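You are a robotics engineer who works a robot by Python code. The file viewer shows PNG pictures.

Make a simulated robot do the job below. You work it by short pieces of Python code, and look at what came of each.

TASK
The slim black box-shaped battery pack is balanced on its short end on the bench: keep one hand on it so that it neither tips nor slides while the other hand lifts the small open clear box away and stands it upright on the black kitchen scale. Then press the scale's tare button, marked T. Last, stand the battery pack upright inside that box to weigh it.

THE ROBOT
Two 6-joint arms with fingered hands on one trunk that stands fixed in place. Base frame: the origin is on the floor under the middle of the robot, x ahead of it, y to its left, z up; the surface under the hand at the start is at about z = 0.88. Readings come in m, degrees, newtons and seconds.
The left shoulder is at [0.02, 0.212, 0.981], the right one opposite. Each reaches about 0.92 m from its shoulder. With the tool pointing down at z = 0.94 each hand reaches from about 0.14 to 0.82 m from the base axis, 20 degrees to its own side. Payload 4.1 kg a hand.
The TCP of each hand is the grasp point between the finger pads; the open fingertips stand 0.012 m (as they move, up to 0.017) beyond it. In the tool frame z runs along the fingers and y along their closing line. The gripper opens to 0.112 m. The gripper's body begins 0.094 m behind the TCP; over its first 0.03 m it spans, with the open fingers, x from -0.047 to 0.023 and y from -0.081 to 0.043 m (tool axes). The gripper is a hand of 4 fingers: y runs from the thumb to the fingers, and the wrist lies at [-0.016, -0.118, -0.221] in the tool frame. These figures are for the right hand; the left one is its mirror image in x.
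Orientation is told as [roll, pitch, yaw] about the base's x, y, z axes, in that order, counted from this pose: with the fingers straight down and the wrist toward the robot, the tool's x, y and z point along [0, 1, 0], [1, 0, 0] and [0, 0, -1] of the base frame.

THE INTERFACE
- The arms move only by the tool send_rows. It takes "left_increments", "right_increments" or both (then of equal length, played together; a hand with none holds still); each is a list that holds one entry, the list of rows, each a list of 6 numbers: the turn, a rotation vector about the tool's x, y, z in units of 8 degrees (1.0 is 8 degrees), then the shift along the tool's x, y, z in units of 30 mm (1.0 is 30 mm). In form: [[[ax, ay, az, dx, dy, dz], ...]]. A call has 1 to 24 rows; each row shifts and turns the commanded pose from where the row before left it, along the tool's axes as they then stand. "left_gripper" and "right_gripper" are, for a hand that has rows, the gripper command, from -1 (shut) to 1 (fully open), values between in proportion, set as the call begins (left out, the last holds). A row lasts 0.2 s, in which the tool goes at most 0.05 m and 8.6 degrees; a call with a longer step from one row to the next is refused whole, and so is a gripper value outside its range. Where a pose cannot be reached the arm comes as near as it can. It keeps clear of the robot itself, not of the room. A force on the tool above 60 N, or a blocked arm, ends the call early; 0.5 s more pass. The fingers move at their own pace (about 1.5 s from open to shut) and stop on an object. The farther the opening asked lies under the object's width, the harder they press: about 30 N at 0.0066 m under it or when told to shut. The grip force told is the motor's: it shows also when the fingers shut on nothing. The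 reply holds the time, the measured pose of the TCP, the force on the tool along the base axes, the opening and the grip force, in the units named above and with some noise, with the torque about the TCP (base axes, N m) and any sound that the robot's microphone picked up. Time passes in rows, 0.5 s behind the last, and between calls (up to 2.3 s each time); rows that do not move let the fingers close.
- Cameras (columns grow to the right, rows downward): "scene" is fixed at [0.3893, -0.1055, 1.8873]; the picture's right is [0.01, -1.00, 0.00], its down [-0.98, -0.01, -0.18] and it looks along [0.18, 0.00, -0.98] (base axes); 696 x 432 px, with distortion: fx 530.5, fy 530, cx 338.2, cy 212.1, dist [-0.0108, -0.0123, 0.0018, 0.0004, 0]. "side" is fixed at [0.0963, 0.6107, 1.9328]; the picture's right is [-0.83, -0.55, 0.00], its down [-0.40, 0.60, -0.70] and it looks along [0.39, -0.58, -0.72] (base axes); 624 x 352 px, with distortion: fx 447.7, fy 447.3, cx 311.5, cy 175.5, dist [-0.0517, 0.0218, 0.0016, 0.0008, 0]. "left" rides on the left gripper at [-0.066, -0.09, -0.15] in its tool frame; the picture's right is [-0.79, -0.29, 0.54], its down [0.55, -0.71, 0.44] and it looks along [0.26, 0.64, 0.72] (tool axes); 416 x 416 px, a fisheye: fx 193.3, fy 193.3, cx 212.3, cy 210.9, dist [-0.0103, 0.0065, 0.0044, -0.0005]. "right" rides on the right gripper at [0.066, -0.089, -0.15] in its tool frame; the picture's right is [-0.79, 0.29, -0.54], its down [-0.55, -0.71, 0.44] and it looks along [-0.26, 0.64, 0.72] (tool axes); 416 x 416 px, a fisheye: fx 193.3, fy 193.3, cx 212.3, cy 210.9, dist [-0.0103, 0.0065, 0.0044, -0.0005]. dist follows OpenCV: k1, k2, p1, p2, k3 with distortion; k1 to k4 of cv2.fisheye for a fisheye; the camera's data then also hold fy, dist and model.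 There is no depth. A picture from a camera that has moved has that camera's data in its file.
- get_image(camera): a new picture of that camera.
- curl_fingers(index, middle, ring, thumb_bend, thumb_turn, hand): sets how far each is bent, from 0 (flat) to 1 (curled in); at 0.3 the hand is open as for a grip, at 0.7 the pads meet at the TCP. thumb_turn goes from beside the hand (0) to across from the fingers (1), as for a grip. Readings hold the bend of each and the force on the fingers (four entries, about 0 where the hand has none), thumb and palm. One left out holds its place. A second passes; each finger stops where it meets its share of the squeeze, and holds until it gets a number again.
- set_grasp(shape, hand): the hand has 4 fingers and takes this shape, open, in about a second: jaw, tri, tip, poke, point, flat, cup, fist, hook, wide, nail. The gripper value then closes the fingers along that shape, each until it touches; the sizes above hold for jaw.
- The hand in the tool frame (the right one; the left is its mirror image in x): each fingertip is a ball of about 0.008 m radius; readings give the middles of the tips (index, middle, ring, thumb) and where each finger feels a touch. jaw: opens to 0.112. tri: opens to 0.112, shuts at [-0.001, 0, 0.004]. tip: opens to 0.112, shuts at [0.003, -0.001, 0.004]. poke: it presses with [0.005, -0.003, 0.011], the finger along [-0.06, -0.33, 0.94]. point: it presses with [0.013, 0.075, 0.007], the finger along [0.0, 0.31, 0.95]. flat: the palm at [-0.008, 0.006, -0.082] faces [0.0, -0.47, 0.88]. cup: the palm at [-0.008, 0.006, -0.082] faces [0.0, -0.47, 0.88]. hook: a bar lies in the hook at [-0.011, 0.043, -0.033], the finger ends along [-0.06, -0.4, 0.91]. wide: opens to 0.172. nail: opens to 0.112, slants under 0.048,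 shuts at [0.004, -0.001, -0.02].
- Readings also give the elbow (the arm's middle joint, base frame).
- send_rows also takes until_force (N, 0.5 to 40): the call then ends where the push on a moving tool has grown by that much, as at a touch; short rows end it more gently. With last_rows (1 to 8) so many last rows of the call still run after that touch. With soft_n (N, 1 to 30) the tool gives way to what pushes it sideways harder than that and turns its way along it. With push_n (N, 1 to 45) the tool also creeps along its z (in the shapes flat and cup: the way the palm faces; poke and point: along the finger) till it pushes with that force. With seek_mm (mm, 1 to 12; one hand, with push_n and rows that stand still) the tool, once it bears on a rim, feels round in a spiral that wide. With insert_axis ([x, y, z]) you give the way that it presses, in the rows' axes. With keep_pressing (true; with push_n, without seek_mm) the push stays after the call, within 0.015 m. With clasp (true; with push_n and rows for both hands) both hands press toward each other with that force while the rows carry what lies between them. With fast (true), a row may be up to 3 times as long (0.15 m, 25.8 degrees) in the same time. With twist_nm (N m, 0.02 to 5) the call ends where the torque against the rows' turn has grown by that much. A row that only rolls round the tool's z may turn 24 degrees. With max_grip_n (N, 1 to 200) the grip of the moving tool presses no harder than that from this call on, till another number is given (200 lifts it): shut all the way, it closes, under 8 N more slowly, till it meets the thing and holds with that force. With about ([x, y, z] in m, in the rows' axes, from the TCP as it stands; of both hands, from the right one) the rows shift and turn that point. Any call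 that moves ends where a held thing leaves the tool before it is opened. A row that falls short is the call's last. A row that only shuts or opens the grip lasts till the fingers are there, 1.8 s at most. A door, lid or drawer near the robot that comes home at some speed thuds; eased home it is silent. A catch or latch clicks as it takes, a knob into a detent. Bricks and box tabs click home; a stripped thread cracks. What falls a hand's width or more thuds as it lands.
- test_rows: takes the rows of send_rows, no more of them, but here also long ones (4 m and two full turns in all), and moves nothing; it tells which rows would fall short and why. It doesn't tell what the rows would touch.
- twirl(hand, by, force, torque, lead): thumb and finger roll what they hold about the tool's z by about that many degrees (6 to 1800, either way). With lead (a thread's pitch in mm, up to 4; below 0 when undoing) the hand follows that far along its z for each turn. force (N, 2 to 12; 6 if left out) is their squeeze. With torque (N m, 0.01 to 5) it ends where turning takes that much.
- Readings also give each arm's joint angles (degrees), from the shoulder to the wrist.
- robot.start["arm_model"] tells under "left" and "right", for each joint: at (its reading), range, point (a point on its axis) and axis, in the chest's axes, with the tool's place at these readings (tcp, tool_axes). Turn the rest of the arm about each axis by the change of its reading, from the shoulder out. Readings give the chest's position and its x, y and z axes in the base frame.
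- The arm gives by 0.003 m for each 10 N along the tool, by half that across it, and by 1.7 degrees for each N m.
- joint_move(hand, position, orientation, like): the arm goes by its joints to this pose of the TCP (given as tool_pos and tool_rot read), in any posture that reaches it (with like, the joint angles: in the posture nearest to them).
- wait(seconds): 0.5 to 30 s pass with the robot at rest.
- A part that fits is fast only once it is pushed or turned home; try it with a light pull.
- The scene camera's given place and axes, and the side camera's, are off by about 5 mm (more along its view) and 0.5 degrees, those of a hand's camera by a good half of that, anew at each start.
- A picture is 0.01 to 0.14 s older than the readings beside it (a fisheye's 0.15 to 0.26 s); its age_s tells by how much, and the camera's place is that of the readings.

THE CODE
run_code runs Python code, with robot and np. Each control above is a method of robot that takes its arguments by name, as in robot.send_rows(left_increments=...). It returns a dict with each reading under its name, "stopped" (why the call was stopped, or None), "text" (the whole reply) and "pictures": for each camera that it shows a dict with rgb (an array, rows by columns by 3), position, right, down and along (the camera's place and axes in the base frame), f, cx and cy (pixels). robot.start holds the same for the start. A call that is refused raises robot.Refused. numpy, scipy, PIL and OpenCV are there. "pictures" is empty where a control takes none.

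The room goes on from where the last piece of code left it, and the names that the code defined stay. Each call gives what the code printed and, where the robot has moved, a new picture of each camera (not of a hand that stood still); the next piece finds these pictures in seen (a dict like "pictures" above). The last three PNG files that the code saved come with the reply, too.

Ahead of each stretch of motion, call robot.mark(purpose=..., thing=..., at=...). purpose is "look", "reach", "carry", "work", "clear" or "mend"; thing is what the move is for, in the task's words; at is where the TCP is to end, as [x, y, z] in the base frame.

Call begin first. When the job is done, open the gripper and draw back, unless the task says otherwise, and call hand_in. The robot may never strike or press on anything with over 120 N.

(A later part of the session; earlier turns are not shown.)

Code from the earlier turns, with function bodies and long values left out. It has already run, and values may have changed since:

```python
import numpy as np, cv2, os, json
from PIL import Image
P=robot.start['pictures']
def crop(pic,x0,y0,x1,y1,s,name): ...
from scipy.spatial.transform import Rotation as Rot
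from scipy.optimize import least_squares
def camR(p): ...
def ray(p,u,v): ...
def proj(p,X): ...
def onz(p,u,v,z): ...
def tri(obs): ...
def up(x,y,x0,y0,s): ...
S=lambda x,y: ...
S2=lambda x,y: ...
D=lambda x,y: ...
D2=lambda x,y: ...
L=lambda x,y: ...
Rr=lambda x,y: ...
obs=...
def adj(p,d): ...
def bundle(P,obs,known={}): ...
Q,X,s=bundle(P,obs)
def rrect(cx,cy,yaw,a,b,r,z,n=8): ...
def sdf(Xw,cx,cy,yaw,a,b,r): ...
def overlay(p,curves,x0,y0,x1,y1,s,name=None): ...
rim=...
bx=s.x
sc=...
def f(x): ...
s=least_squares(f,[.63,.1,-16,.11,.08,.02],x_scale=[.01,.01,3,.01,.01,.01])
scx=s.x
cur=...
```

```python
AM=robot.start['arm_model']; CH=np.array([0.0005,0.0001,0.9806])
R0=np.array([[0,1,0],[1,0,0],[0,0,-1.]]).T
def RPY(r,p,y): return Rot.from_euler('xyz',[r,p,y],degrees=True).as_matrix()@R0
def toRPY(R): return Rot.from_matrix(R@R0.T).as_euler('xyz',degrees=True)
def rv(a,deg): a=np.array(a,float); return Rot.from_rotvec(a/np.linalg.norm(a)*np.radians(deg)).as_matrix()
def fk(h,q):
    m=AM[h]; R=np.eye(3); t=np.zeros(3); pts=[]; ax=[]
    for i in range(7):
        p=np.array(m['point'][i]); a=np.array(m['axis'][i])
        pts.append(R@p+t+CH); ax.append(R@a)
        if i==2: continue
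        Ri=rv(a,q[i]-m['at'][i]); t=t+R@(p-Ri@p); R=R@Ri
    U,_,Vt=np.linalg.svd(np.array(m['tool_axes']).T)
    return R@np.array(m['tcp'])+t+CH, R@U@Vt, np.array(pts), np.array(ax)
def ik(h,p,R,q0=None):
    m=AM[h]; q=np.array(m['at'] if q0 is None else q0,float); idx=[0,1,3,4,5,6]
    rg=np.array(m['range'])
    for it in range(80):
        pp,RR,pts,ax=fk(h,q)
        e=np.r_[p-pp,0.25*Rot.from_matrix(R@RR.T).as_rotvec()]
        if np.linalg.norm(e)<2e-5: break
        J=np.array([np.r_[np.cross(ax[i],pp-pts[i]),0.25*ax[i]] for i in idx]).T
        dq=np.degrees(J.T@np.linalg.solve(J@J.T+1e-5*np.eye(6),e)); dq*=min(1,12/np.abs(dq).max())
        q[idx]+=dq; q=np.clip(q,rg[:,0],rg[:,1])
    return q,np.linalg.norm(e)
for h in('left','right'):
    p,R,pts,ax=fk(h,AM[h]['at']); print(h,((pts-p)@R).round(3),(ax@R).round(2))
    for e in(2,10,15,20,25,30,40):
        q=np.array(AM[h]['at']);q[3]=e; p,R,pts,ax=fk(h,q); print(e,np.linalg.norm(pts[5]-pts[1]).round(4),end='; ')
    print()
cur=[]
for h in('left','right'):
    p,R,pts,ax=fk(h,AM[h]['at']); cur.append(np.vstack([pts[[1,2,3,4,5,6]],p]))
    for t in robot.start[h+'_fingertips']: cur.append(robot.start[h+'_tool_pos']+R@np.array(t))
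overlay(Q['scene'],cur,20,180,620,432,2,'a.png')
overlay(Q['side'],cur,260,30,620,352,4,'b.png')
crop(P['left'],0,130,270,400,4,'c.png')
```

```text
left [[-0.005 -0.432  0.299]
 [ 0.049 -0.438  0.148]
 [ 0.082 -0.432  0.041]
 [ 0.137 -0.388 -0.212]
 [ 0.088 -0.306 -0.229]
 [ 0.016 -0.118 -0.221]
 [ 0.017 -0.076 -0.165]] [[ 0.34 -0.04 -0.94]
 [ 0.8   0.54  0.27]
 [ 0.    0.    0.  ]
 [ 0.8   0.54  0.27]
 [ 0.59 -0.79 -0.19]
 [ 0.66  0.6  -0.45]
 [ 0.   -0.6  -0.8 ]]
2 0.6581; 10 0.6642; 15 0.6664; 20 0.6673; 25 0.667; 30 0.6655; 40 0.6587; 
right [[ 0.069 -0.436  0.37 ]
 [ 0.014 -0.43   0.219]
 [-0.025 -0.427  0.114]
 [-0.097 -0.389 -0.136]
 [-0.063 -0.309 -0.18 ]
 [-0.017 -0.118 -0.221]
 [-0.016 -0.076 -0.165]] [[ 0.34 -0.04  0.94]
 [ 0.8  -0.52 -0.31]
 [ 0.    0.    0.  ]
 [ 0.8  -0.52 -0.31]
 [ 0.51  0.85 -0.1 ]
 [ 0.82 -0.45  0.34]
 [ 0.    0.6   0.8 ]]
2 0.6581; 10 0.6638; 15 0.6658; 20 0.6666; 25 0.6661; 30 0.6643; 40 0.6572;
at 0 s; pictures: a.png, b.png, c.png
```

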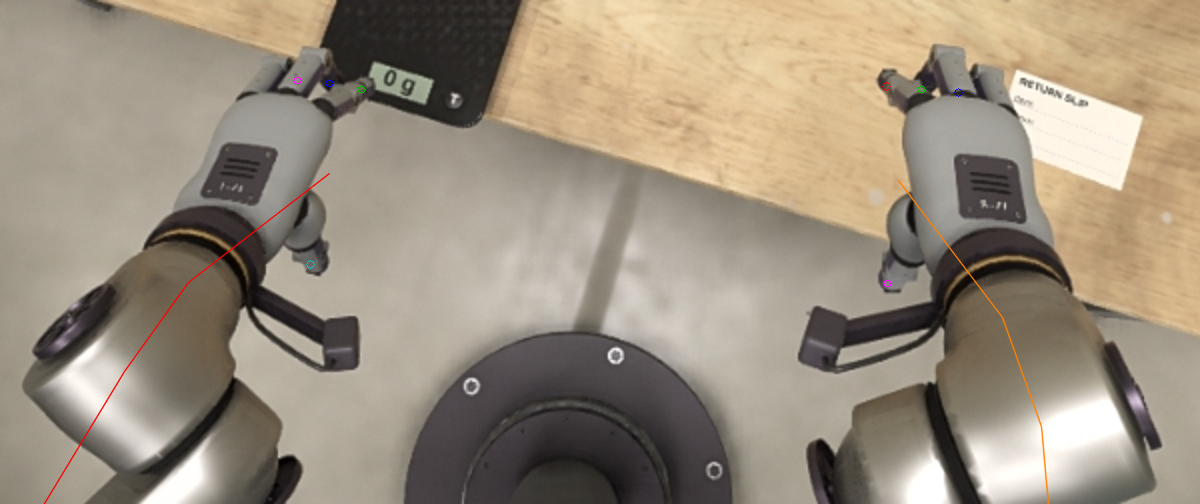

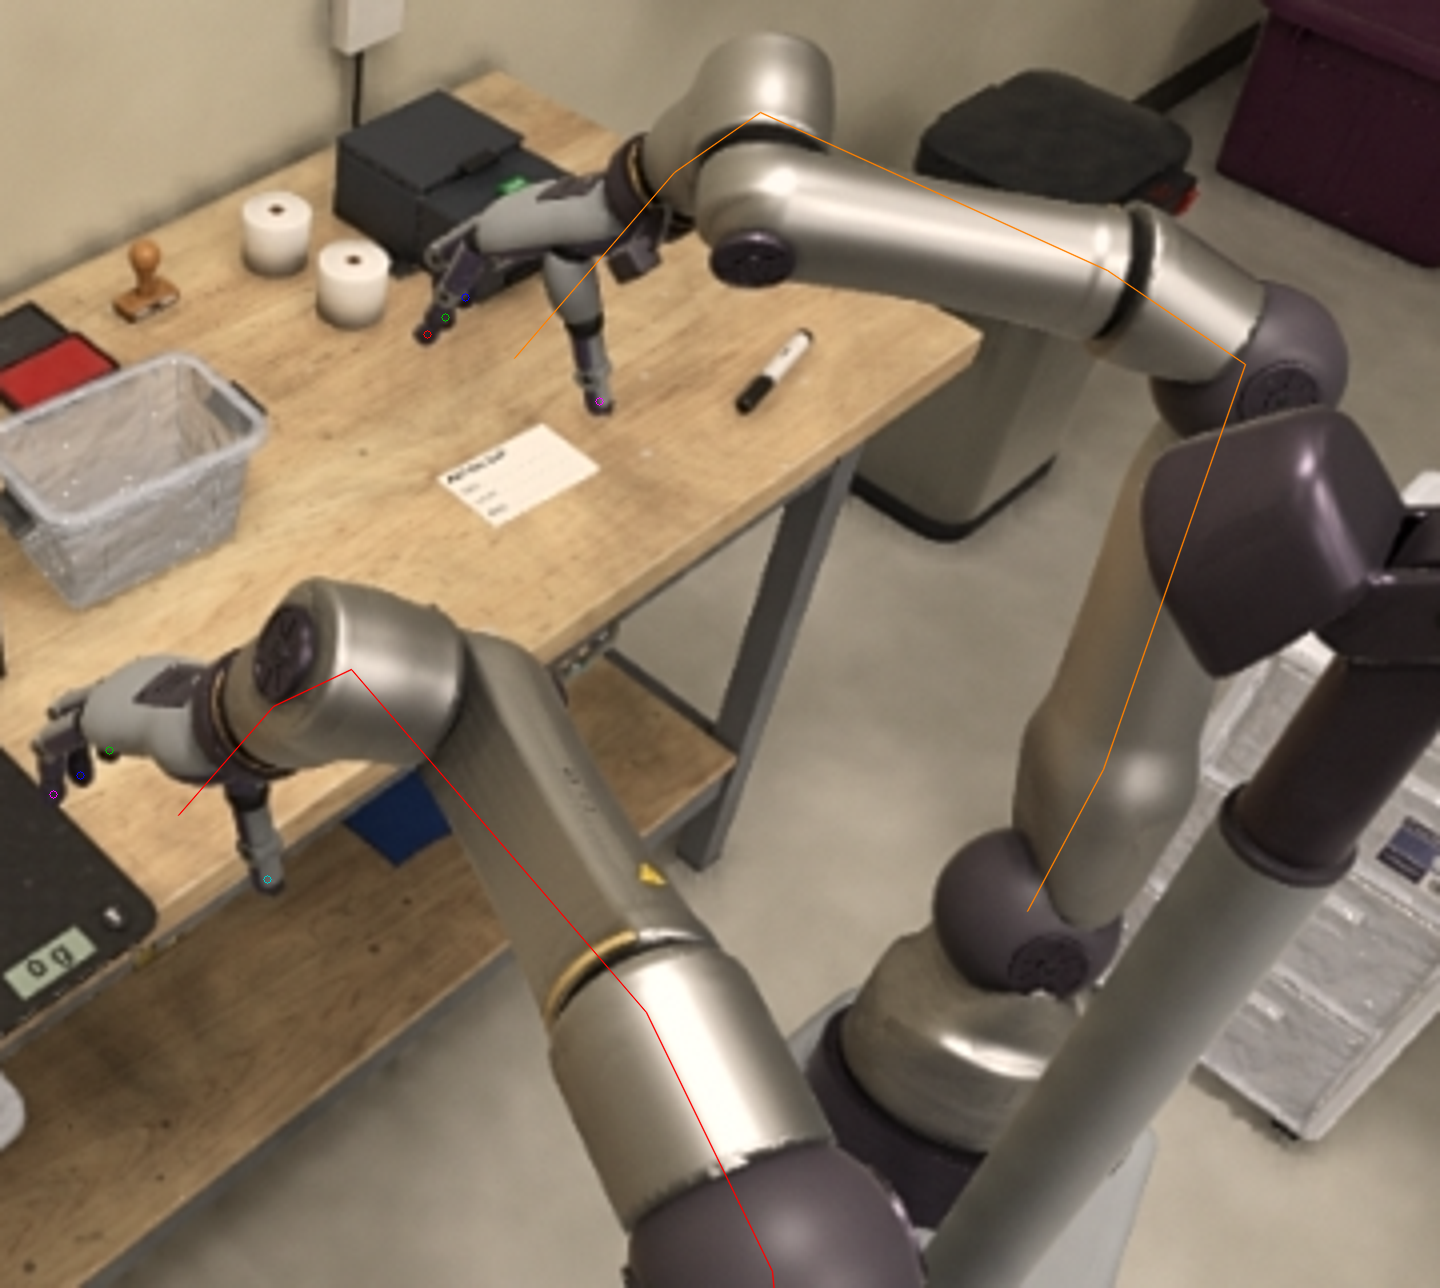

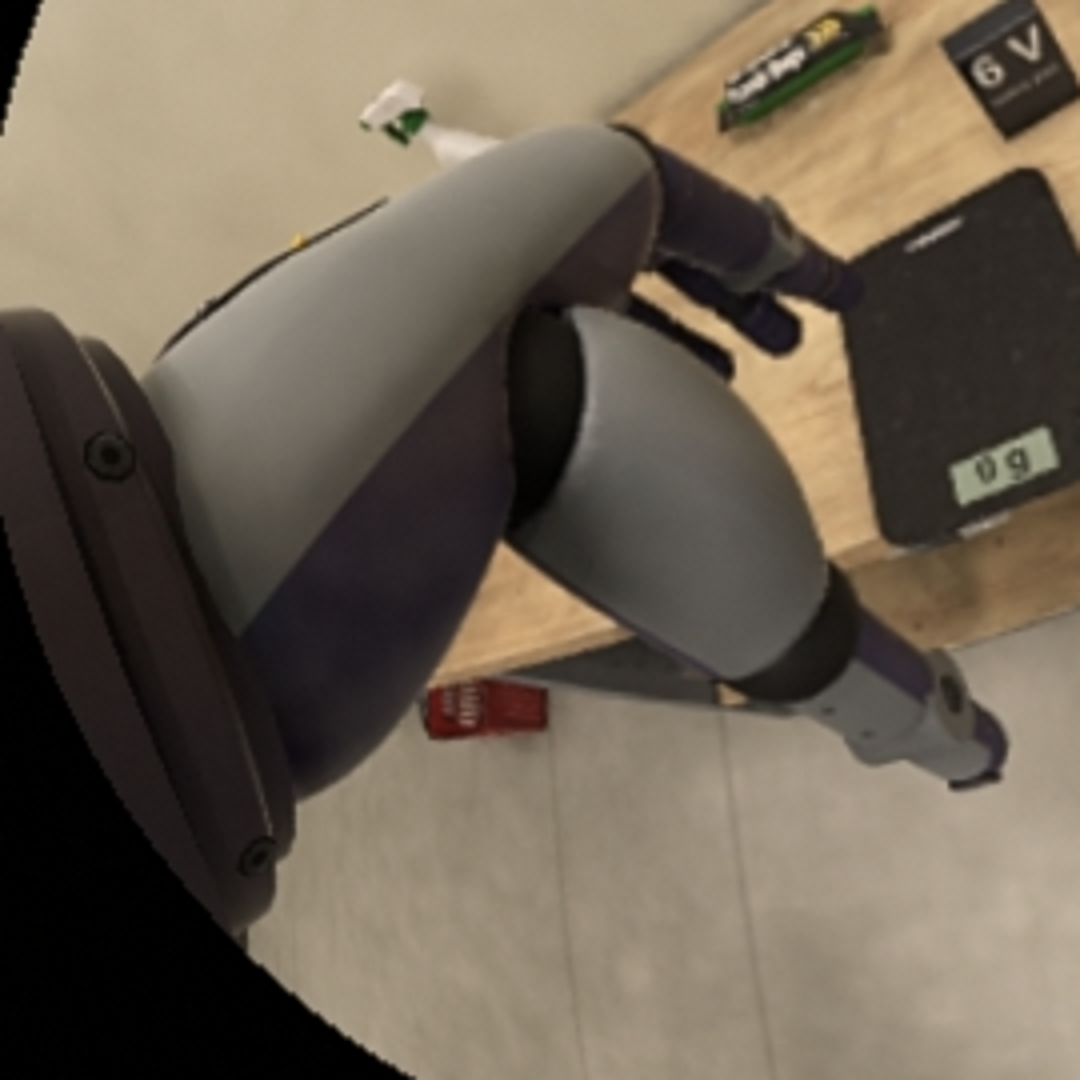

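```python
crop(P['scene'],410,190,560,380,6,'a.png')
crop(P['side'],350,30,480,145,8,'b.png')
crop(P['right'],165,140,416,340,4,'c.png')
```

```text
at 0 s; pictures: a.png, b.png, c.png
```

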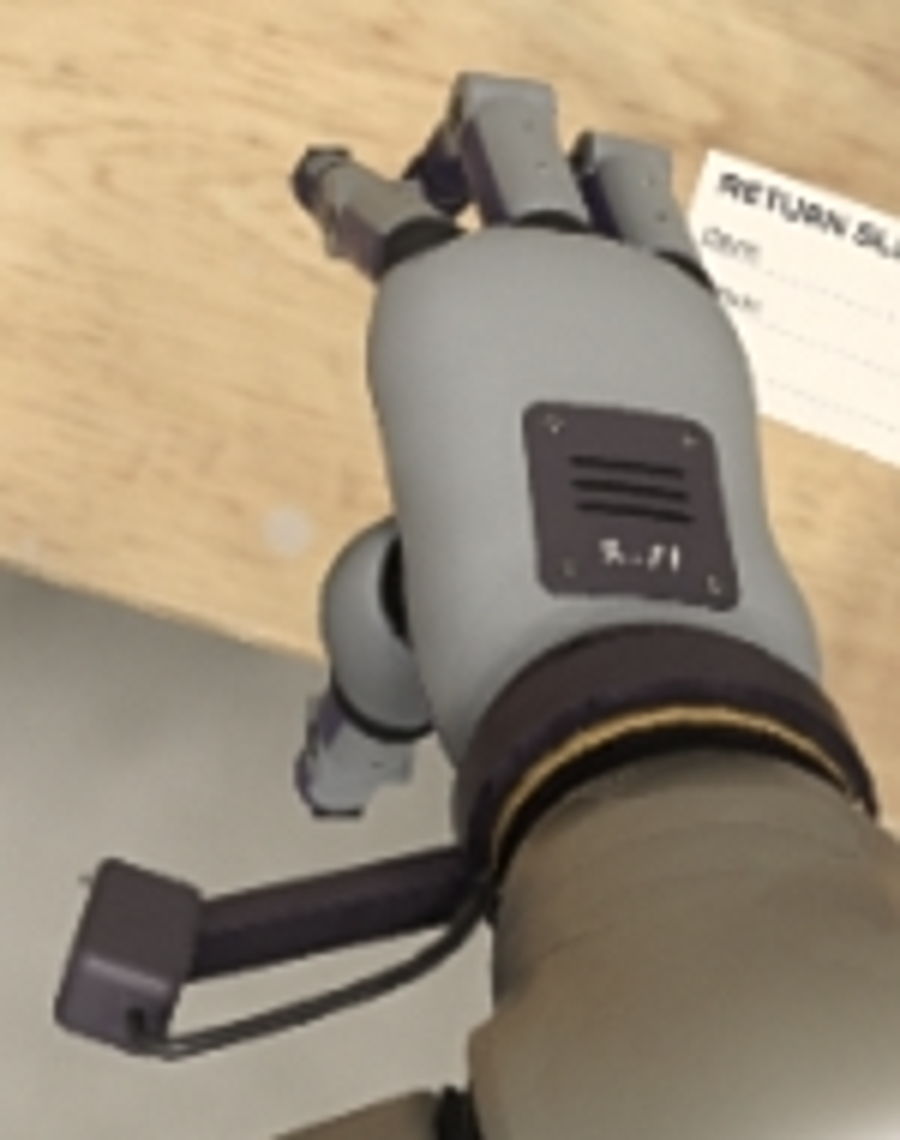

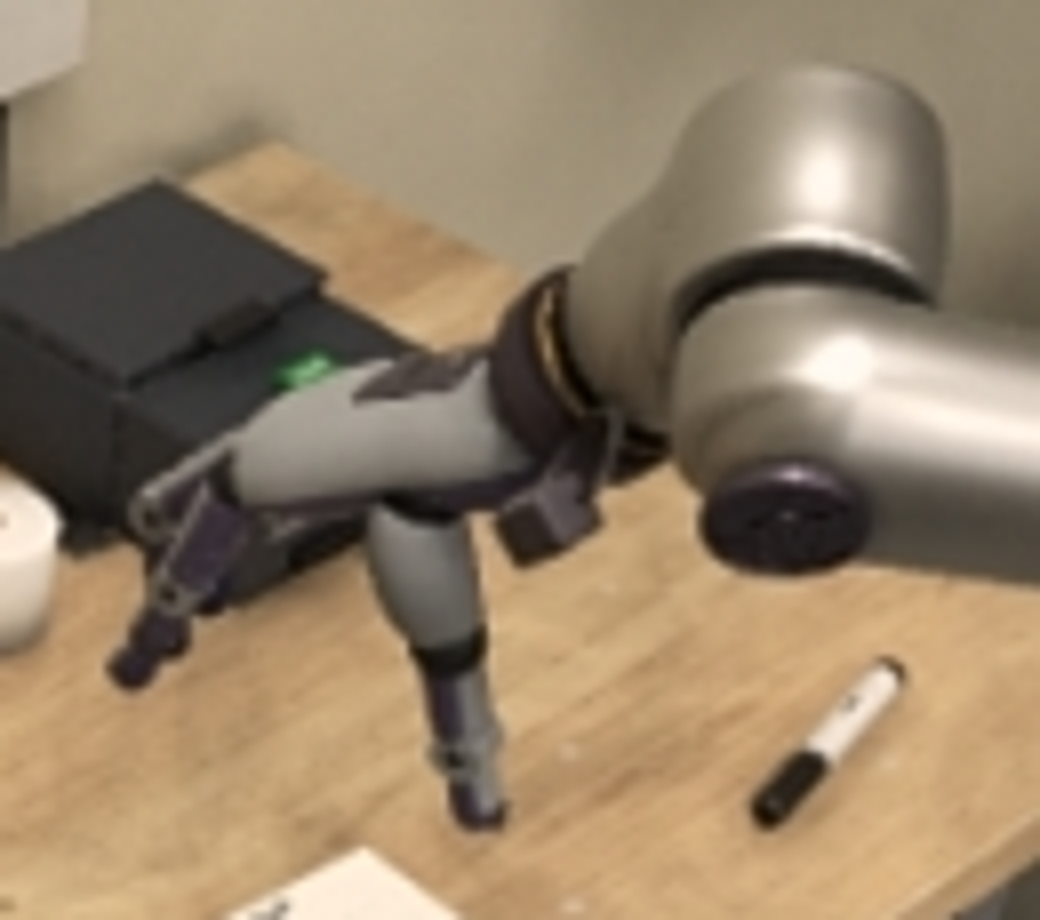

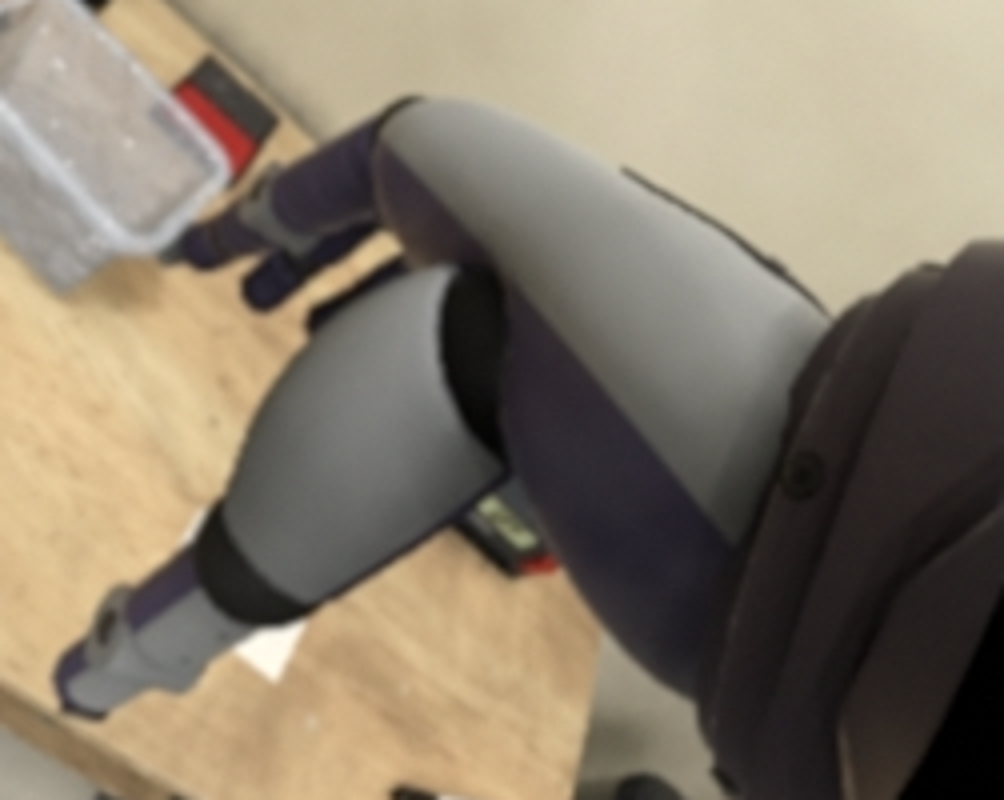

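```python
A=lambda x,y:(Q['scene'],)+up(x,y,410,190,6)
B=lambda x,y:(Q['side'],)+up(x,y,350,30,8)
C=lambda x,y:(Q['right'],)+up(x,y,165,140,4)
pr,Rr0,_,_=fk('right',AM['right']['at'])
for n,o in dict(iM=[A(425,262),B(240,485),C(410,145)],iP=[A(345,205),B(172,595),C(268,200)],iT=[A(315,175),B(130,667),C(197,248)],
  mP=[A(503,105),B(150,515)],tB=[B(420,500),C(480,350)],tM=[A(382,690),B(450,650),C(255,560)],tI=[A(355,750),B(465,750),C(145,640)],tT=[A(330,785),B(475,805),C(85,685)],
  cam=[A(125,945),B(548,518)]).items():
    Xw,e=tri(o); print(n,((Xw-pr)@Rr0).round(4),e)
```

```text
iM [ 0.0091  0.0335 -0.082 ] [[-0.1, 1.3], [-0.7, -0.3], [0.4, 0.9]]
iP [ 0.0135  0.0516 -0.0333] [[0.5, 1.6], [-0.8, -0.3], [-0.3, 0.4]]
iT [0.0115 0.065  0.0066] [[0.6, 1.6], [-0.6, 0.4], [1.0, -0.9]]
mP [-0.0159  0.0783 -0.0357] [[-0.0, 0.0], [0.0, -0.0]]
tB [ 0.0133 -0.0334 -0.1068] [[-0.1, 0.3], [1.8, -0.3]]
tM [ 0.0031 -0.0456 -0.0524] [[0.2, 0.3], [-0.5, -0.3], [-1.0, 1.7]]
tI [-0.0015 -0.0557 -0.0147] [[0.1, -0.8], [-0.2, -0.3], [-1.1, 1.9]]
tT [-0.0013 -0.064   0.0046] [[-0.1, -0.2], [0.2, 0.0], [-0.1, -0.1]]
cam [ 0.0666 -0.0972 -0.1592] [[0.8, 1.9], [-0.9, -0.0]]
at 0 s; pictures: none, as the robot has not moved
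```

```python
def cap(a,b,r,n=None,r2=None):
    a=np.array(a,float);b=np.array(b,float); n=n or max(2,int(np.linalg.norm(b-a)/(0.6*r))+1)
    return np.c_[np.linspace(a,b,n),np.linspace(r,r2 or r,n)]
def handS(h,shape,w=0.112):
    s=[cap([-.016,-.118,-.221],[-.016,-.070,-.157],.041),cap([-.016,-.06,-.143],[-.016,-.05,-.135],.033)]
    for x in(.004,-.013,-.031): s.append(cap([x,-.045,-.125],[x,.027,-.090],.019))
    s.append(cap([.02,-.075,-.16],[.06,-.093,-.158],.009)); s.append(np.array([[.066,-.096,-.158,.021]]))
    if shape=='jaw':
        t=w/0.112; y=w/2+.008
        for M,Pp,T in(([.009,.032,-.085],[.011,.02+.031*t,-.036],[.007+.005*t,y,.004]),([-.012,.038,-.08],[-.012,.038+.033*t,-.028-.006*t],[-.011,y,.004]),([-.034,.033,-.083],[-.036,.032+.033*t,-.032-.004*t],[-.029-.005*t,y,0])):
            s+= [cap(M,Pp,.011),cap(Pp,T,.010,r2=.008)]
        tM=[.004,-.034-.012*t,-.052]
        s+=[cap([.01,-.033,-.105],tM,.018,r2=.013),cap(tM,[0,-y,.003],.011,r2=.008)]
    else:
        if shape=='point': s+=[cap([.009,.032,-.085],[.013,.06,-.04],.011),cap([.013,.06,-.04],[.013,.0725,-.0005],.010,r2=.008)]
        else: s+=[cap([.009,.032,-.085],[.008,.014,-.037],.011),cap([.008,.014,-.037],[.005,0,.003],.010,r2=.008)]
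        for x in(-.012,-.036): s+=[cap([x,.036,-.08],[x,.015,-.028],.012),cap([x,.015,-.028],[x,-.02,-.05],.011)]
        s+=[cap([.01,-.033,-.105],[.004,-.042,-.052],.018,r2=.014),cap([.004,-.042,-.052],[-.005,-.005,-.022],.011)]
    s=np.vstack(s)
    if h=='left': s[:,0]*=-1
    return s
def body(h,q,hs):
    p,R,pts,ax=fk(h,q); a=ax[5]*(1 if h=='right' else -1); W=pts[5]
    arm=np.vstack([cap(pts[1],pts[3],.058),cap(pts[3],pts[4],.052),cap(pts[4]+.01*a,W+.048*a,.044,r2=.04),cap(W-.02*a,W+.05*a,.046)])
    return np.vstack([np.c_[hs[:,:3]@R.T+p,hs[:,3]],arm])
def clr(a,b): return (np.linalg.norm(a[:,None,:3]-b[None,:,:3],axis=2)-a[:,None,3]-b[None,:,3]).min()
def boxS(c,yaw,zb):
    pts=[rrect(c[0],c[1],yaw,.063,.099,.02,zb+.113,n=4)]
    for sgn in(1,-1):
        l=np.linspace([-.026,sgn*.122,0],[.026,sgn*.122,0],6)@rv([0,0,1],yaw).T+[c[0],c[1],zb+.103]; pts.append(l)
    def dens(P_): 
        o=[P_[0]]
        for a,b in zip(P_[:-1],P_[1:]):
            n=max(1,int(np.linalg.norm(b-a)/.005)); o+=list(np.linspace(a,b,n+1)[1:])
        return np.array(o)
    pts=np.vstack([dens(x) for x in pts]); return np.c_[pts,np.full(len(pts),.006)]
def ovS(p,Sp,x0,y0,x1,y1,s,name,im=None):
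    if im is None: im=np.array(Image.fromarray(np.asarray(p['rgb'])[y0:y1,x0:x1]).resize(((x1-x0)*s,(y1-y0)*s),Image.BICUBIC))
    uv=(proj(p,Sp[:,:3])-[x0,y0]+.5)*s-.5; d=(Sp[:,:3]-p['position'])@p['along']
    for (u,v),r in zip(uv,Sp[:,3]/d*p['f']*s): cv2.circle(im,(int(u),int(v)),max(1,int(r)),(255,0,0),1,cv2.LINE_AA)
    Image.fromarray(im).save(name)
Sp=np.vstack([body(h,AM[h]['at'],handS(h,'jaw')) for h in('left','right')])
ovS(Q['side'],Sp,260,30,620,352,3,'a.png'); ovS(Q['scene'],Sp,20,180,620,432,2,'b.png')
SC=np.array([.636,.0966]); SY=-15.5
def sloc(x,y,z=0): return np.r_[SC,0]+rv([0,0,1],SY)@[x,y,z]
BT=np.array([.7717,-.047,.9665]); BY=-12.0
tipL=np.array([-.013,.0725,-.0005])
hsP=handS('left','point'); hsR=handS('right','jaw',.04)
def rgrip(c,yaw,zb,s,pitch,roll,depth=.033):
    Rb=rv([0,0,1],yaw); p=np.r_[c[:2],zb]+Rb@[-.054,-s,.118-depth]
    return p,Rb@rv([0,1,0],-pitch)@rv([1,0,0],roll)@R0
res=[]
for xc,byaw in((.01,-15.5),):
  c=sloc(xc,0); bS=np.vstack([boxS(c,byaw,.896),boxS(c,byaw,.911)])
  p,R=rgrip(c,byaw,.896,.022,12,25); qr,e=ik('right',p,R); print(qr.round(),e,fk('right',qr)[2][[3,5]].round(3)); RB=body('right',qr,hsR)
  for yaw in range(-80,1,10):
    for pitch in range(-20,31,5):
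      for roll in range(-50,21,10):
        R=rv([0,0,1],yaw)@rv([0,1,0],-pitch)@rv([1,0,0],roll)@R0
        p=BT+[0,0,.008]-R@tipL
        W=p+R@[.016,-.118,-.221]; d=np.linalg.norm(W-[.0205,.212,.9806])
        if d>.658 or d<.62: continue
        q,e=ik('left',p,R)
        if e>1e-3: continue
        LB=body('left',q,hsP)
        res.append((clr(LB,bS),clr(LB,RB),yaw,pitch,roll,d,*q))
res=np.array(res); np.set_printoptions(suppress=True,linewidth=200)
print(len(res)); print(res[np.argsort(-np.minimum(res[:,0]+.01,res[:,1]))][:25].round(3))
```

```text
[ -32.   38.    0.  112. -117.   34.  152.] 5.3699115886737845e-08 [[ 0.238 -0.176  1.283]
 [ 0.408  0.024  1.146]]
96
[[ -0.006   0.005 -30.     10.    -10.      0.621 -19.36   55.118   0.     52.606   2.634  35.054 -16.214]
 [ -0.006   0.007 -20.      5.    -30.      0.627 -15.875  57.689   0.     45.25   16.953  43.496  -9.517]
 [ -0.008   0.005 -30.     10.    -20.      0.633 -15.604  59.024   0.     41.848  16.361  45.172 -22.98 ]
 [ -0.01    0.008 -20.      5.    -20.      0.624 -19.674  55.559   0.     51.139   2.288  38.343  -1.751]
 [ -0.012   0.007 -10.     -5.    -40.      0.63  -16.552  58.035   0.     43.795  15.528  46.795   9.385]
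 [ -0.012   0.007 -30.      5.    -10.      0.64  -20.163  59.096   0.     41.606  -0.823  46.715 -12.176]
 [ -0.013   0.011   0.    -10.    -40.      0.622 -20.039  55.312   0.     51.115   5.116  41.002  28.661]
 [ -0.013   0.004   0.    -20.    -50.      0.641 -17.1    60.367   0.     36.983  14.836  54.698  32.481]
 [ -0.011  -0.003 -20.      0.    -30.      0.645 -16.582  61.913   0.     33.918  12.317  54.354  -2.535]
 [ -0.012  -0.004 -20.      0.    -40.      0.646 -12.997  64.086   0.     29.852  23.521  57.817  -5.281]
 [ -0.014  -0.002 -40.      5.      0.      0.649 -20.674  61.633   0.     35.277  -3.059  50.95  -23.783]
 [ -0.014   0.005 -20.      0.    -20.      0.644 -20.172  60.19    0.     38.515   0.249  51.022   1.609]
 [ -0.009  -0.004 -40.     10.      0.      0.629 -19.642  56.679   0.     48.213   0.67   38.428 -27.166]
 [ -0.014  -0.001 -30.     10.    -30.      0.645 -11.972  64.435   0.     29.853  26.184  55.852 -24.251]
 [ -0.014  -0.004 -60.     25.     10.      0.621 -11.256  59.082   0.     43.75   36.3    39.077 -77.879]
 [ -0.015   0.007   0.    -15.    -40.      0.642 -19.921  59.673   0.     39.044   4.917  52.976  31.757]
 [ -0.015   0.009 -10.     -5.    -30.      0.638 -19.999  58.64    0.     42.244   2.5    48.909  15.162]
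 [ -0.017  -0.004 -50.      5.     10.      0.649 -20.945  61.754   0.     35.093  -4.132  49.634 -36.286]
 [ -0.013  -0.007 -10.      0.    -20.      0.625 -23.173  54.796   0.     54.794 -12.017  38.172  21.17 ]
 [ -0.018  -0.003 -60.     20.     10.      0.632 -13.254  60.127   0.     39.655  25.94   42.622 -68.303]
 [ -0.013  -0.008 -10.    -10.    -40.      0.649 -16.896  63.064   0.     30.643  12.493  58.757  15.644]
 [ -0.013  -0.008   0.    -10.    -30.      0.639 -22.98   58.169   0.     44.458  -6.641  49.003  33.463]
 [ -0.018   0.005 -10.    -10.    -50.      0.638 -13.629  61.233   0.     36.371  24.369  54.203  11.318]
 [ -0.018  -0.003 -70.     15.     20.      0.645 -14.376  62.982   0.     31.664  20.307  48.384 -74.675]
 [ -0.018   0.007 -40.     20.    -20.      0.639 -10.11   63.862   0.     32.891  33.57   51.694 -45.828]]
at 0 s; pictures: a.png, b.png
```

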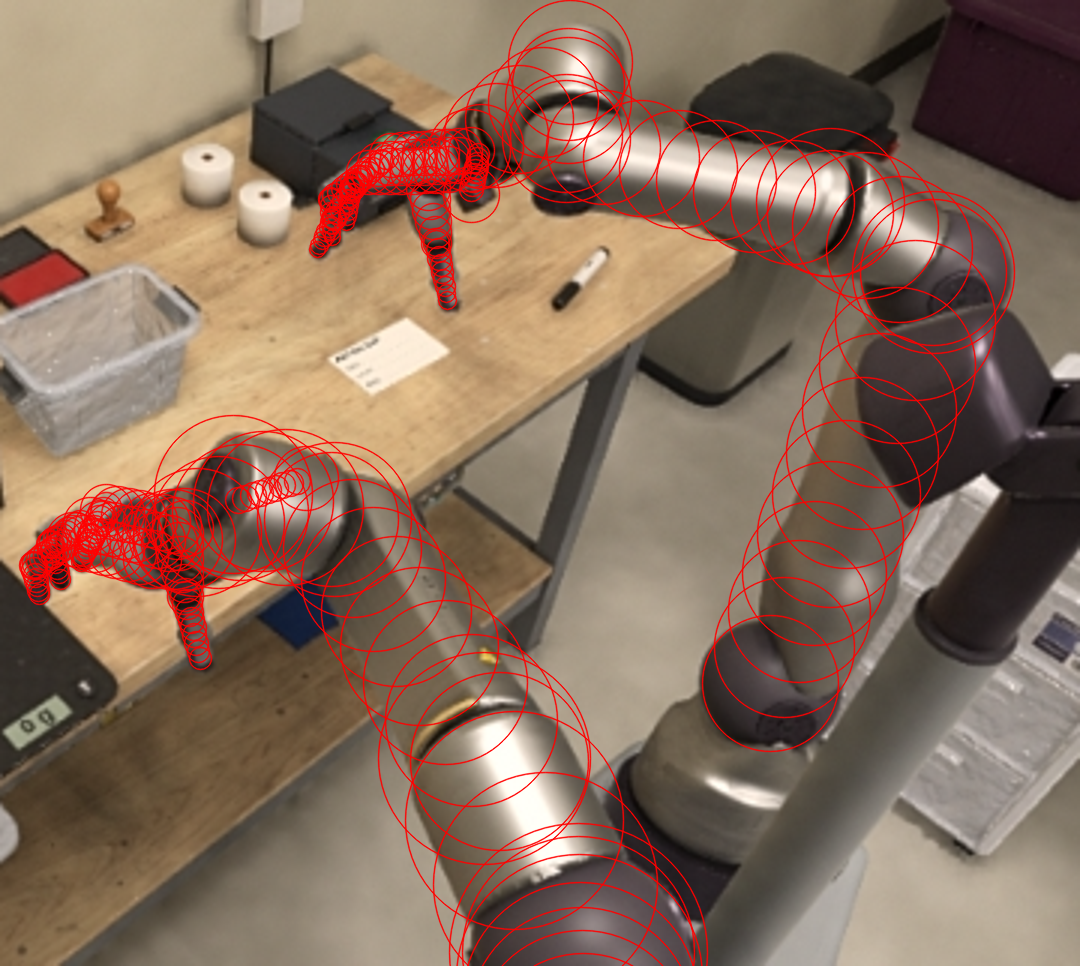

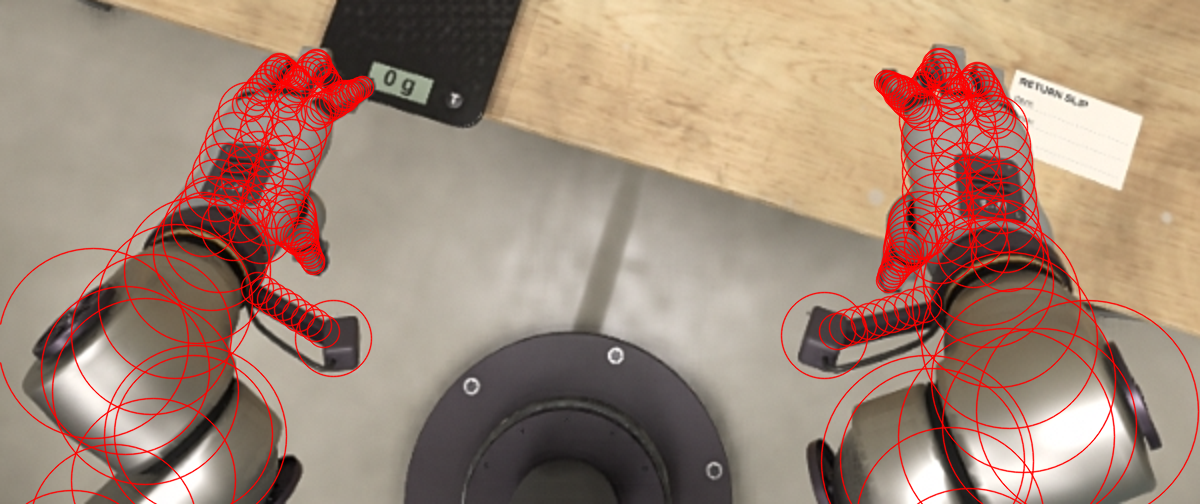

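```python
import time
from scipy.optimize import minimize
from scipy.spatial.distance import cdist
def skew(a): return np.array([[0,-a[2],a[1]],[a[2],0,-a[0]],[-a[1],a[0],0]])
PRE={}
for h in AM:
    m=AM[h]; U,_,Vt=np.linalg.svd(np.array(m['tool_axes']).T)
    axs=[np.array(a)/max(np.linalg.norm(a),1e-9) for a in m['axis']]
    PRE[h]=(np.array(m['point']),axs,[skew(a) for a in axs],[skew(a)@skew(a) for a in axs],np.array(m['at']),np.array(m['tcp']),U@Vt)
I3=np.eye(3)
def fk(h,q):
    Pn,axs,K,K2,at,tcp,Rt=PRE[h]; R=I3; t=CH; pts=np.zeros((7,3)); ax=np.zeros((7,3)); d=np.radians(np.asarray(q)-at); sn=np.sin(d); cs=1-np.cos(d)
    for i in range(7):
        pts[i]=R@Pn[i]+t; ax[i]=R@axs[i]
        if i==2: continue
        R=R@(I3+sn[i]*K[i]+cs[i]*K2[i]); t=pts[i]-R@Pn[i]
    return R@tcp+t,R@Rt,pts,ax
def clr(a,b): return (cdist(a[:,:3],b[:,:3])-a[:,None,3]-b[None,:,3]).min()
def who(a,b):
    Dm=cdist(a[:,:3],b[:,:3])-a[:,None,3]-b[None,:,3]; i,j=np.unravel_index(Dm.argmin(),Dm.shape); return Dm.min().round(3),a[i].round(3),b[j].round(3)
def body(h,q,hs):
    p,R,pts,ax=fk(h,q); a=ax[5]*(1 if h=='right' else -1); W=pts[5]
    arm=np.vstack([cap(pts[1],pts[3],.055,10),cap(pts[3],pts[4],.048,4),cap(pts[4],W+.05*a,.042,9,r2=.038),cap(W-.017*a,W+.045*a,.043,4)])
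    return np.vstack([np.c_[hs[:,:3]@R.T+p,hs[:,3]],arm])
def flatS(h):
    s=[cap([-.016,-.118,-.221],[-.016,-.070,-.157],.041),cap([-.016,-.06,-.143],[-.016,-.05,-.135],.033)]
    for x in(.004,-.013,-.031): s.append(cap([x,-.045,-.125],[x,.027,-.090],.019))
    s.append(cap([.02,-.075,-.16],[.06,-.093,-.158],.009)); s.append(np.array([[.066,-.096,-.158,.021]]))
    s+=[cap([.009,.032,-.085],[.013,.051,-.036],.011),cap([.013,.051,-.036],[.012,.063,.004],.01,r2=.008)]
    for x in(-.012,-.035): s+=[cap([x,.036,-.08],[x,.112,-.03],.010)]
    s+=[cap([.012,-.033,-.105],[.035,.0,-.07],.018,r2=.013),cap([.035,0,-.07],[.045,.04,-.04],.010)]
    s=np.vstack(s)
    if h=='left': s[:,0]*=-1
    return s
t0=time.time()
for i in range(100): ik('left',np.array([.5,.1,1.1]),RPY(0,0,-10))
print(time.time()-t0)
R=rv([0,0,1],-30)@rv([0,1,0],-10)@rv([1,0,0],-10)@R0; p=BT+[0,0,.008]-R@tipL; q,e=ik('left',p,R); LB=body('left',q,hsP); RB=body('right',qr,hsR)
print(who(LB,bS),who(LB,RB),fk('left',q)[2].round(3))
print(os.cpu_count())
try:
    import numba; print('numba')
except Exception as ex: print(ex)
try:
    import matplotlib; print('mpl')
except Exception as ex: print(ex)
```

```text
0.16379189491271973
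(np.float64(-0.006), array([0.703, 0.031, 1.002, 0.011]), array([0.694, 0.031, 1.009, 0.006])) (np.float64(0.005), array([0.591, 0.029, 1.107, 0.021]), array([0.587, 0.052, 1.068, 0.019])) [[0.02  0.157 0.829]
 [0.02  0.212 0.981]
 [0.107 0.205 1.051]
 [0.328 0.173 1.19 ]
 [0.419 0.146 1.207]
 [0.611 0.124 1.151]
 [0.65  0.09  1.104]]
2
No module named 'numba'
No module named 'matplotlib'
at 0 s; pictures: none, as the robot has not moved
```

```python
from scipy.optimize import differential_evolution
def ori(yaw,pitch,roll): return rv([0,0,1],yaw)@rv([0,1,0],-pitch)@rv([1,0,0],roll)@R0
BS0=boxS([0,0],0,0)[::2]
# add wall points lower down
BSW=np.vstack([BS0]+[np.c_[rrect(0,0,0,a,b,.012,z,n=2)[::1],np.full(49,.006)] for a,b,z in((.048,.083,.07),(.044,.079,.035),(.04,.074,.006))])
def boxW(c,yaw,zb): return np.c_[BSW[:,:3]@rv([0,0,1],yaw).T+[c[0],c[1],zb],BSW[:,3]]
BATS=np.array([[x,y,z,.012] for x in(0,) for y in np.linspace(-.023,.023,5) for z in(-.012,-.03,-.05,-.07)]); BATS[:,:3]=BATS[:,:3]@rv([0,0,1],BY).T+BT
BOX=(np.array([.7563,-.253]),-21.1,.881)
HS={(h,s):(flatS(h) if s=='flat' else handS(h,s,.04)) for h in('left','right') for s in('flat','point','jaw')}
TIP={'flat':np.array([.012,.063,.004]),'point':np.array([.013,.0725,-.0005])}
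def grip(c,yaw,zb,s,pitch,roll,depth=.033):
    Rb=rv([0,0,1],yaw); return np.r_[c[:2],zb]+Rb@[-.054,-s,.118-depth],ori(yaw,pitch,roll)
QS={'left':[-20,55,0,52,0,38,0],'right':[-20,45,0,75,-40,35,60]}
def ev(x,hold,shape,verbose=False):
    car='right' if hold=='left' else 'left'
    yaw,pitch,roll,off,xc,yc,byaw,s,gp,gr=x
    R=ori(yaw,pitch,roll); tip=TIP[shape]*([-1,1,1] if hold=='left' else 1)
    pt=BT+[0,0,.008]+rv([0,0,1],BY)@[0,off,0]; p=pt-R@tip
    q,e=ik(hold,p,R,QS[hold])
    if e>1e-3: return .1+e
    LB=body(hold,q,HS[hold,shape]); far=np.linalg.norm(LB[:,:3]-pt,axis=1)>.035
    c=sloc(xc,yc); pen=max(0,32-q[3])*.002
    a=np.radians(byaw-SY); pen+=2*max(0,abs(yc)+.078*abs(np.cos(a))+.044*abs(np.sin(a))-.092)+2*max(0,-(xc-.078*abs(np.sin(a))-.044*abs(np.cos(a)))-.055)
    sg=1 if car=='right' else -1
    pen+=2*max(0,sg*s+.045+.045*np.tan(np.radians(sg*gr))-.088)
    out=[clr(LB[far],BATS)+.02,(LB[:,2]-LB[:,3]).min()-.896+.01]; qs=[q]
    for cc,yy,zb in((c,byaw,.903),BOX):
        pg,Rg=grip(cc,yy,zb,s,gp,gr); qr,e=ik(car,pg,Rg,QS[car]); qs.append(qr)
        if e>1e-3: return .1+e
        pen+=max(0,32-qr[3])*.002
        out+=[clr(LB,boxW(cc,yy,zb)),clr(LB,body(car,qr,HS[car,'jaw']))]
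    if verbose: print(np.round(x,3),np.round(out,3),round(pen,3),np.round(qs),fk(hold,q)[2][5].round(3))
    return -min(out)+pen
def opt(hold,shape,bounds,seed=0,it=40):
    r=differential_evolution(ev,bounds,args=(hold,shape),popsize=5,maxiter=it,seed=seed,polish=False,tol=0); print(hold,shape,round(r.fun,3)); ev(r.x,hold,shape,True); return r.x
t0=time.time()
bA=[(-70,10),(-25,35),(-60,30),(-.015,.015),(0,.05),(-.02,.03),(-50,30),(-.02,.04),(5,20),(0,40)]
xa=opt('left','flat',bA); print(time.time()-t0)
xb=opt('left','point',bA); print(time.time()-t0)
```

```text
left flat -0.023
[-23.792   2.147  -1.129   0.01    0.012   0.002   0.668   0.027  19.816  17.829] [0.058 0.04  0.023 0.025 0.075 0.141] 0.0 [[ -25.   59.    0.   44.  -20.   46.    5.]
 [ -25.   35.    0.  113. -141.   27.  152.]
 [   8.   32.    0.  101. -156.   17.  157.]] [0.614 0.07  1.192]
25.326732397079468
left point -0.002
[-26.255   9.119 -19.524   0.013   0.012   0.003  -9.308  -0.003  11.499  26.206] [0.054 0.04  0.002 0.002 0.084 0.185] 0.0 [[ -16.   57.    0.   47.   13.   41.  -18.]
 [ -31.   39.    0.  108. -121.   27.  150.]
 [   8.   34.    0.   94. -156.    3.  165.]] [0.622 0.154 1.14 ]
55.78499722480774
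at 0 s; pictures: none, as the robot has not moved
```

```python
t0=time.time()
bC=[(-40,50),(15,65),(-50,90),(-.015,.015),(0.01,.05),(-.02,.03),(-50,30),(-.04,.02),(5,20),(-40,10)]
xc_=opt('right','flat',bC,it=35); print(time.time()-t0)
bE=[(-20,50),(15,65),(-50,70),(-.015,.015),(0.01,.05),(-.02,.03),(-60,30),(-.04,.04),(0,20),(-10,40)]
xe=opt('left','flat',bE,it=35); print(time.time()-t0)
```

```text
right flat -0.01
[ 16.45   48.025 -31.647  -0.015   0.021   0.005 -37.412  -0.026  15.979 -12.275] [0.049 0.023 0.015 0.133 0.058 0.033] 0.004 [[ -11.   55.    0.  104. -160.   73.  133.]
 [  -3.   35.    0.   73.   32.   41.  -57.]
 [ -36.   70.    0.   42.  -30.   27.   31.]] [ 0.478 -0.049  0.978]
31.411346912384033
left flat -0.034
[-18.308  23.202  52.294  -0.009   0.033  -0.     27.604   0.026   1.094  17.442] [0.044 0.04  0.037 0.034 0.036 0.057] 0.0 [[ -34.   66.    0.   78. -114.   69.   81.]
 [ -25.   47.    0.   65.    0.   39.   -2.]
 [  -4.   36.    0.   85.  -48.   24.   61.]] [ 0.501 -0.137  1.05 ]
53.05555820465088
at 0 s; pictures: none, as the robot has not moved
```

```python
from scipy.spatial.transform import Slerp
def interp(a,b,n):
    sl=Slerp([0,1],Rot.from_matrix([a[1],b[1]])); return [(a[0]+(b[0]-a[0])*t,sl(t).as_matrix()) for t in np.linspace(0,1,n+1)[1:]]
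def track(h,path,q):
    out=[];es=[]
    for p,R in path:
        q,e=ik(h,p,R,q); out.append(q); es.append(e)
    return np.array(out),np.array(es)
st={h:fk(h,AM[h]['at'])[:2] for h in AM}
for gp,gr in((10,0),(10,10),(10,20),(10,30),(5,15),(5,25),(0,25)):
    g=grip(*BOX,.02,gp,gr); pre=(g[0]+[0,0,.07],g[1]); pl=grip(sloc(.012,0),-10,.903,.02,gp,gr); mid=grip(np.array([.6,-.16]),-15,.91,.02,gp,gr)
    path=interp(st['right'],pre,10)+interp(pre,g,3)+interp(g,mid,8)+interp(mid,pl,10)
    qs,es=track('right',path,AM['right']['at'])
    print(gp,gr,es.max().round(4),np.abs(np.diff(qs,axis=0)).max().round(),'minq6',qs[:,5].min().round()); print(qs[[9,12,20,30]].round())
```

```text
10 0 0.0 6.0 minq6 34.0
[[-12.  35.   0.  83. -70.  40.  73.]
 [ -7.  37.   0.  93. -87.  34.  91.]
 [-19.  18.   0. 126. -98.  39. 110.]
 [-42.  45.   0.  94. -77.  50. 102.]]
10 10 0.0 9.0 minq6 23.0
[[  -8.   32.    0.   88.  -68.   29.   76.]
 [  -2.   34.    0.   97.  -94.   23.  101.]
 [ -12.   15.    0.  129. -111.   28.  123.]
 [ -38.   41.    0.  102.  -87.   39.  116.]]
10 20 0.0 17.0 minq6 11.0
[[  -5.   29.    0.   91.  -65.   18.   77.]
 [   4.   33.    0.   99. -114.   11.  122.]
 [  -3.   13.    0.  128. -139.   16.  149.]
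 [ -33.   37.    0.  108. -105.   30.  134.]]
10 30 0.0644 82.0 minq6 -3.0
[[  -1.   28.    0.   93.  -56.    7.   73.]
 [  11.   33.    0.   94. -150.    0.  160.]
 [   6.   13.    0.  117. -164.    1.  172.]
 [ -26.   36.    0.  111. -132.   23.  161.]]
5 15 0.0 9.0 minq6 19.0
[[  -8.   33.    0.   80.  -47.   31.   59.]
 [  -3.   35.    0.   92.  -70.   20.   81.]
 [ -11.   14.    0.  126. -101.   21.  116.]
 [ -37.   40.    0.  101.  -80.   34.  111.]]
5 25 0.0 21.0 minq6 5.0
[[  -5.   31.    0.   82.  -35.   23.   52.]
 [   1.   33.    0.   95.  -73.    9.   87.]
 [   0.   13.    0.  125. -141.    7.  153.]
 [ -31.   37.    0.  108. -101.   23.  133.]]
0 25 0.0 10.0 minq6 9.0
[[ -5.  34.   0.  72. -24.  33.  42.]
 [ -2.  36.   0.  83. -32.  20.  51.]
 [ -6.  14.   0. 125. -95.   9. 113.]
 [-33.  38.   0. 103. -80.  23. 115.]]
at 0 s; pictures: none, as the robot has not moved
```

```python
def hookS(h):
    s=[cap([-.016,-.118,-.221],[-.016,-.070,-.157],.041),cap([-.016,-.06,-.143],[-.016,-.05,-.135],.033)]
    for x in(.004,-.013,-.031): s.append(cap([x,-.045,-.125],[x,.027,-.090],.019))
    s.append(cap([.02,-.075,-.16],[.06,-.093,-.158],.009)); s.append(np.array([[.066,-.096,-.158,.021]]))
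    for M,Pp,T in(([.009,.032,-.085],[.011,.051,-.036],[.012,.063,.004]),([-.012,.038,-.08],[-.012,.071,-.034],[-.011,.064,.004]),([-.034,.033,-.083],[-.036,.065,-.036],[-.034,.064,0])):
        s+= [cap(M,Pp,.011),cap(Pp,T,.010,r2=.008)]
    s+=[cap([.012,-.033,-.105],[.04,-.0,-.072],.018,r2=.013),cap([.04,0,-.072],[.053,.04,-.04],.010)]
    s=np.vstack(s)
    if h=='left': s[:,0]*=-1
    return s
HK=hookS('left'); tipI=np.array([-.0125,.0633,.0038])
def ev2(x,verbose=False):
    yaw,pitch,roll,off,xc,yc,byaw,s,gr=x; gp=10
    R=ori(yaw,pitch,roll); pt=BT+[0,0,.008]+rv([0,0,1],BY)@[0,off,0]; p=pt-R@tipI
    q,e=ik('left',p,R,QS['left'])
    if e>1e-3: return .1+e
    LB=body('left',q,HK); c=sloc(xc,yc); pen=max(0,35-q[3])*.002
    a=np.radians(byaw-SY); pen+=2*max(0,abs(yc)+.078*abs(np.cos(a))+.044*abs(np.sin(a))-.090)
    pen+=2*max(0,s+.045+.045*np.tan(np.radians(gr))-.086)
    pg,Rg=grip(c,byaw,.903,s,gp,gr); qr,e=ik('right',pg,Rg,[-38,41,0,102,-87,39,116]); RB=body('right',qr,HS['right','jaw'])
    out=[clr(LB,boxW(c,byaw,.906)),clr(LB,RB)]
    if verbose: print(np.round(x,3),np.round(out,3),round(pen,3),q.round(),qr.round(),who(LB,boxW(c,byaw,.906)),who(LB,RB),sep='\n')
    return -min(out)+pen
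for bnd in([(-60,0),(-15,20),(-35,5),(-.005,.015),(0.003,.03),(-.01,.015),(-35,10),(0,.04),(5,14)],[(-30,-5),(-15,20),(-3,3),(-.005,0.0),(0.003,.03),(-.01,.015),(-20,-5),(0,.04),(5,14)]):
    r=differential_evolution(ev2,bnd,popsize=6,maxiter=60,seed=1,polish=False,tol=0); ev2(r.x,True); print()
```

```text
[-17.473   1.64  -20.492   0.011   0.003   0.      9.937   0.029  13.952]
[0.021 0.021]
0.0
[-20.  59.   0.  40.  -0.  48.   3.]
[ -26.   35.    0.  108. -105.   14.  112.]
(np.float64(0.021), array([0.731, 0.06 , 1.059, 0.019]), array([0.709, 0.06 , 1.019, 0.006]))
(np.float64(0.021), array([0.474, 0.122, 1.195, 0.041]), array([0.464, 0.062, 1.138, 0.021]))

[-29.668   7.878  -2.849  -0.001   0.004  -0.004  -5.181   0.029  13.357]
[0.014 0.002]
0.0
[-23.  56.   0.  52. -12.  36.  -6.]
[-34.  36.   0. 109. -98.  31. 122.]
(np.float64(0.014), array([ 0.693, -0.023,  1.048,  0.014]), array([ 0.683, -0.009,  1.019,  0.006]))
(np.float64(0.002), array([0.457, 0.103, 1.202, 0.041]), array([0.434, 0.021, 1.188, 0.043]))
at 0 s; pictures: none, as the robot has not moved
```

```python
def rows_from(path,start):
    p0,Rp=start; rows=[]
    for p,R in path:
        rows.append(list(np.degrees(Rot.from_matrix(Rp.T@R).as_rotvec())/8)+list(Rp.T@(p-p0)/.03)); p0,Rp=p,R
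    return [[float(v) for v in r] for r in rows]
cmd={h:(np.array(robot.start[h+'_tool_pos']),RPY(*robot.start[h+'_tool_rot'])) for h in AM}
for h in AM: print(h,cmd[h][0]-st[h][0],np.degrees(Rot.from_matrix(cmd[h][1]@st[h][1].T).as_rotvec()).round(2))
R=ori(-17.5,1.6,-20.5); pL=(BT+[0,0,.008]+rv([0,0,1],BY)@[0,.011,0]-R@tipI,R)
for byaw,s,gr in((10,.029,14),(0,.029,12),(-10,.029,12),(-15,0.0,0)):
    g=grip(*BOX,s,10,gr); pl=grip(sloc(.005,0),byaw,.903,s,10,gr); mid=grip(np.array([.6,-.16]),-10,.91,s,10,gr)
    r=robot.test_rows(left_increments=[rows_from([pL]*3,cmd['left'])],right_increments=[rows_from([g,mid,pl],cmd['right'])])
    qr,e=ik('right',*pl,[-38,41,0,102,-87,39,116]); ql,e=ik('left',*pL,QS['left'])
    print(byaw,who(body('left',ql,HK),body('right',qr,HS['right','jaw']))[0],r['text'])
HS['left','flat']=HK
bE=[(-40,40),(5,55),(0,90),(-.015,.015),(0.01,.05),(-.02,.03),(-40,50),(-.04,.04),(9.9,10),(-10,14)]
xe=opt('left','flat',bE,it=70,seed=3)
```

```text
left [-0.0005  0.0012  0.0008] [ 0.1  -0.02  0.04]
right [-0.0016  0.0004  0.0001] [ 0.09 -0.01  0.04]
10 0.021 every row is in reach
left fingertips at the last pose, as now bent (base frame): [[0.774, -0.038, 0.974], [0.781, -0.017, 0.966], [0.788, 0.004, 0.961], [0.656, 0.012, 0.968]]
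right fingertips at the last pose, as now bent (base frame): [[0.653, 0.08, 0.997], [0.659, 0.058, 0.992], [0.663, 0.035, 0.99], [0.532, 0.046, 0.974]]
0 0.002 every row is in reach
left fingertips at the last pose, as now bent (base frame): [[0.774, -0.038, 0.974], [0.781, -0.017, 0.966], [0.788, 0.004, 0.961], [0.656, 0.012, 0.968]]
right fingertips at the last pose, as now bent (base frame): [[0.65, 0.078, 0.997], [0.652, 0.055, 0.992], [0.652, 0.032, 0.992], [0.525, 0.066, 0.974]]
-10 -0.003 right hand would fall short: row 3 (row 3: the arm would meet the other arm; short by 0.026 m and 0.0 degrees; another posture of the arm reaches the last pose)
left fingertips at the last pose, as now bent (base frame): [[0.774, -0.038, 0.974], [0.781, -0.017, 0.966], [0.788, 0.004, 0.961], [0.656, 0.012, 0.968]]
right fingertips at the last pose, as now bent (base frame): [[0.647, 0.077, 0.997], [0.645, 0.054, 0.992], [0.641, 0.031, 0.991], [0.522, 0.086, 0.974]]
-15 -0.077 right hand would fall short: row 3 (row 3: the arm would meet the other arm; short by 0.086 m and 2.0 degrees; no clear posture reaches the last pose from here; it does with the tool turned by [26.0, 15.0, 4.0] degrees about the base axes)
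left fingertips at the last pose, as now bent (base frame): [[0.774, -0.038, 0.974], [0.781, -0.017, 0.966], [0.788, 0.004, 0.961], [0.656, 0.012, 0.968]]
right fingertips at the last pose, as now bent (base frame): [[0.654, 0.104, 0.994], [0.649, 0.081, 0.994], [0.642, 0.059, 0.998], [0.529, 0.125, 0.974]]
left flat -0.031
[ 0.273 35.141 47.194  0.008  0.015  0.004 -9.487 -0.023  9.973 -6.084] [0.031 0.034 0.038 0.031 0.031 0.033] 0.0 [[ -36.   80.    0.   57. -108.   82.   86.]
 [ -46.   56.    0.   76.  -69.   59.   90.]
 [ -13.   43.    0.   84.  -82.   44.   85.]] [ 0.526 -0.186  1.012]
at 0 s; pictures: scene, side
```

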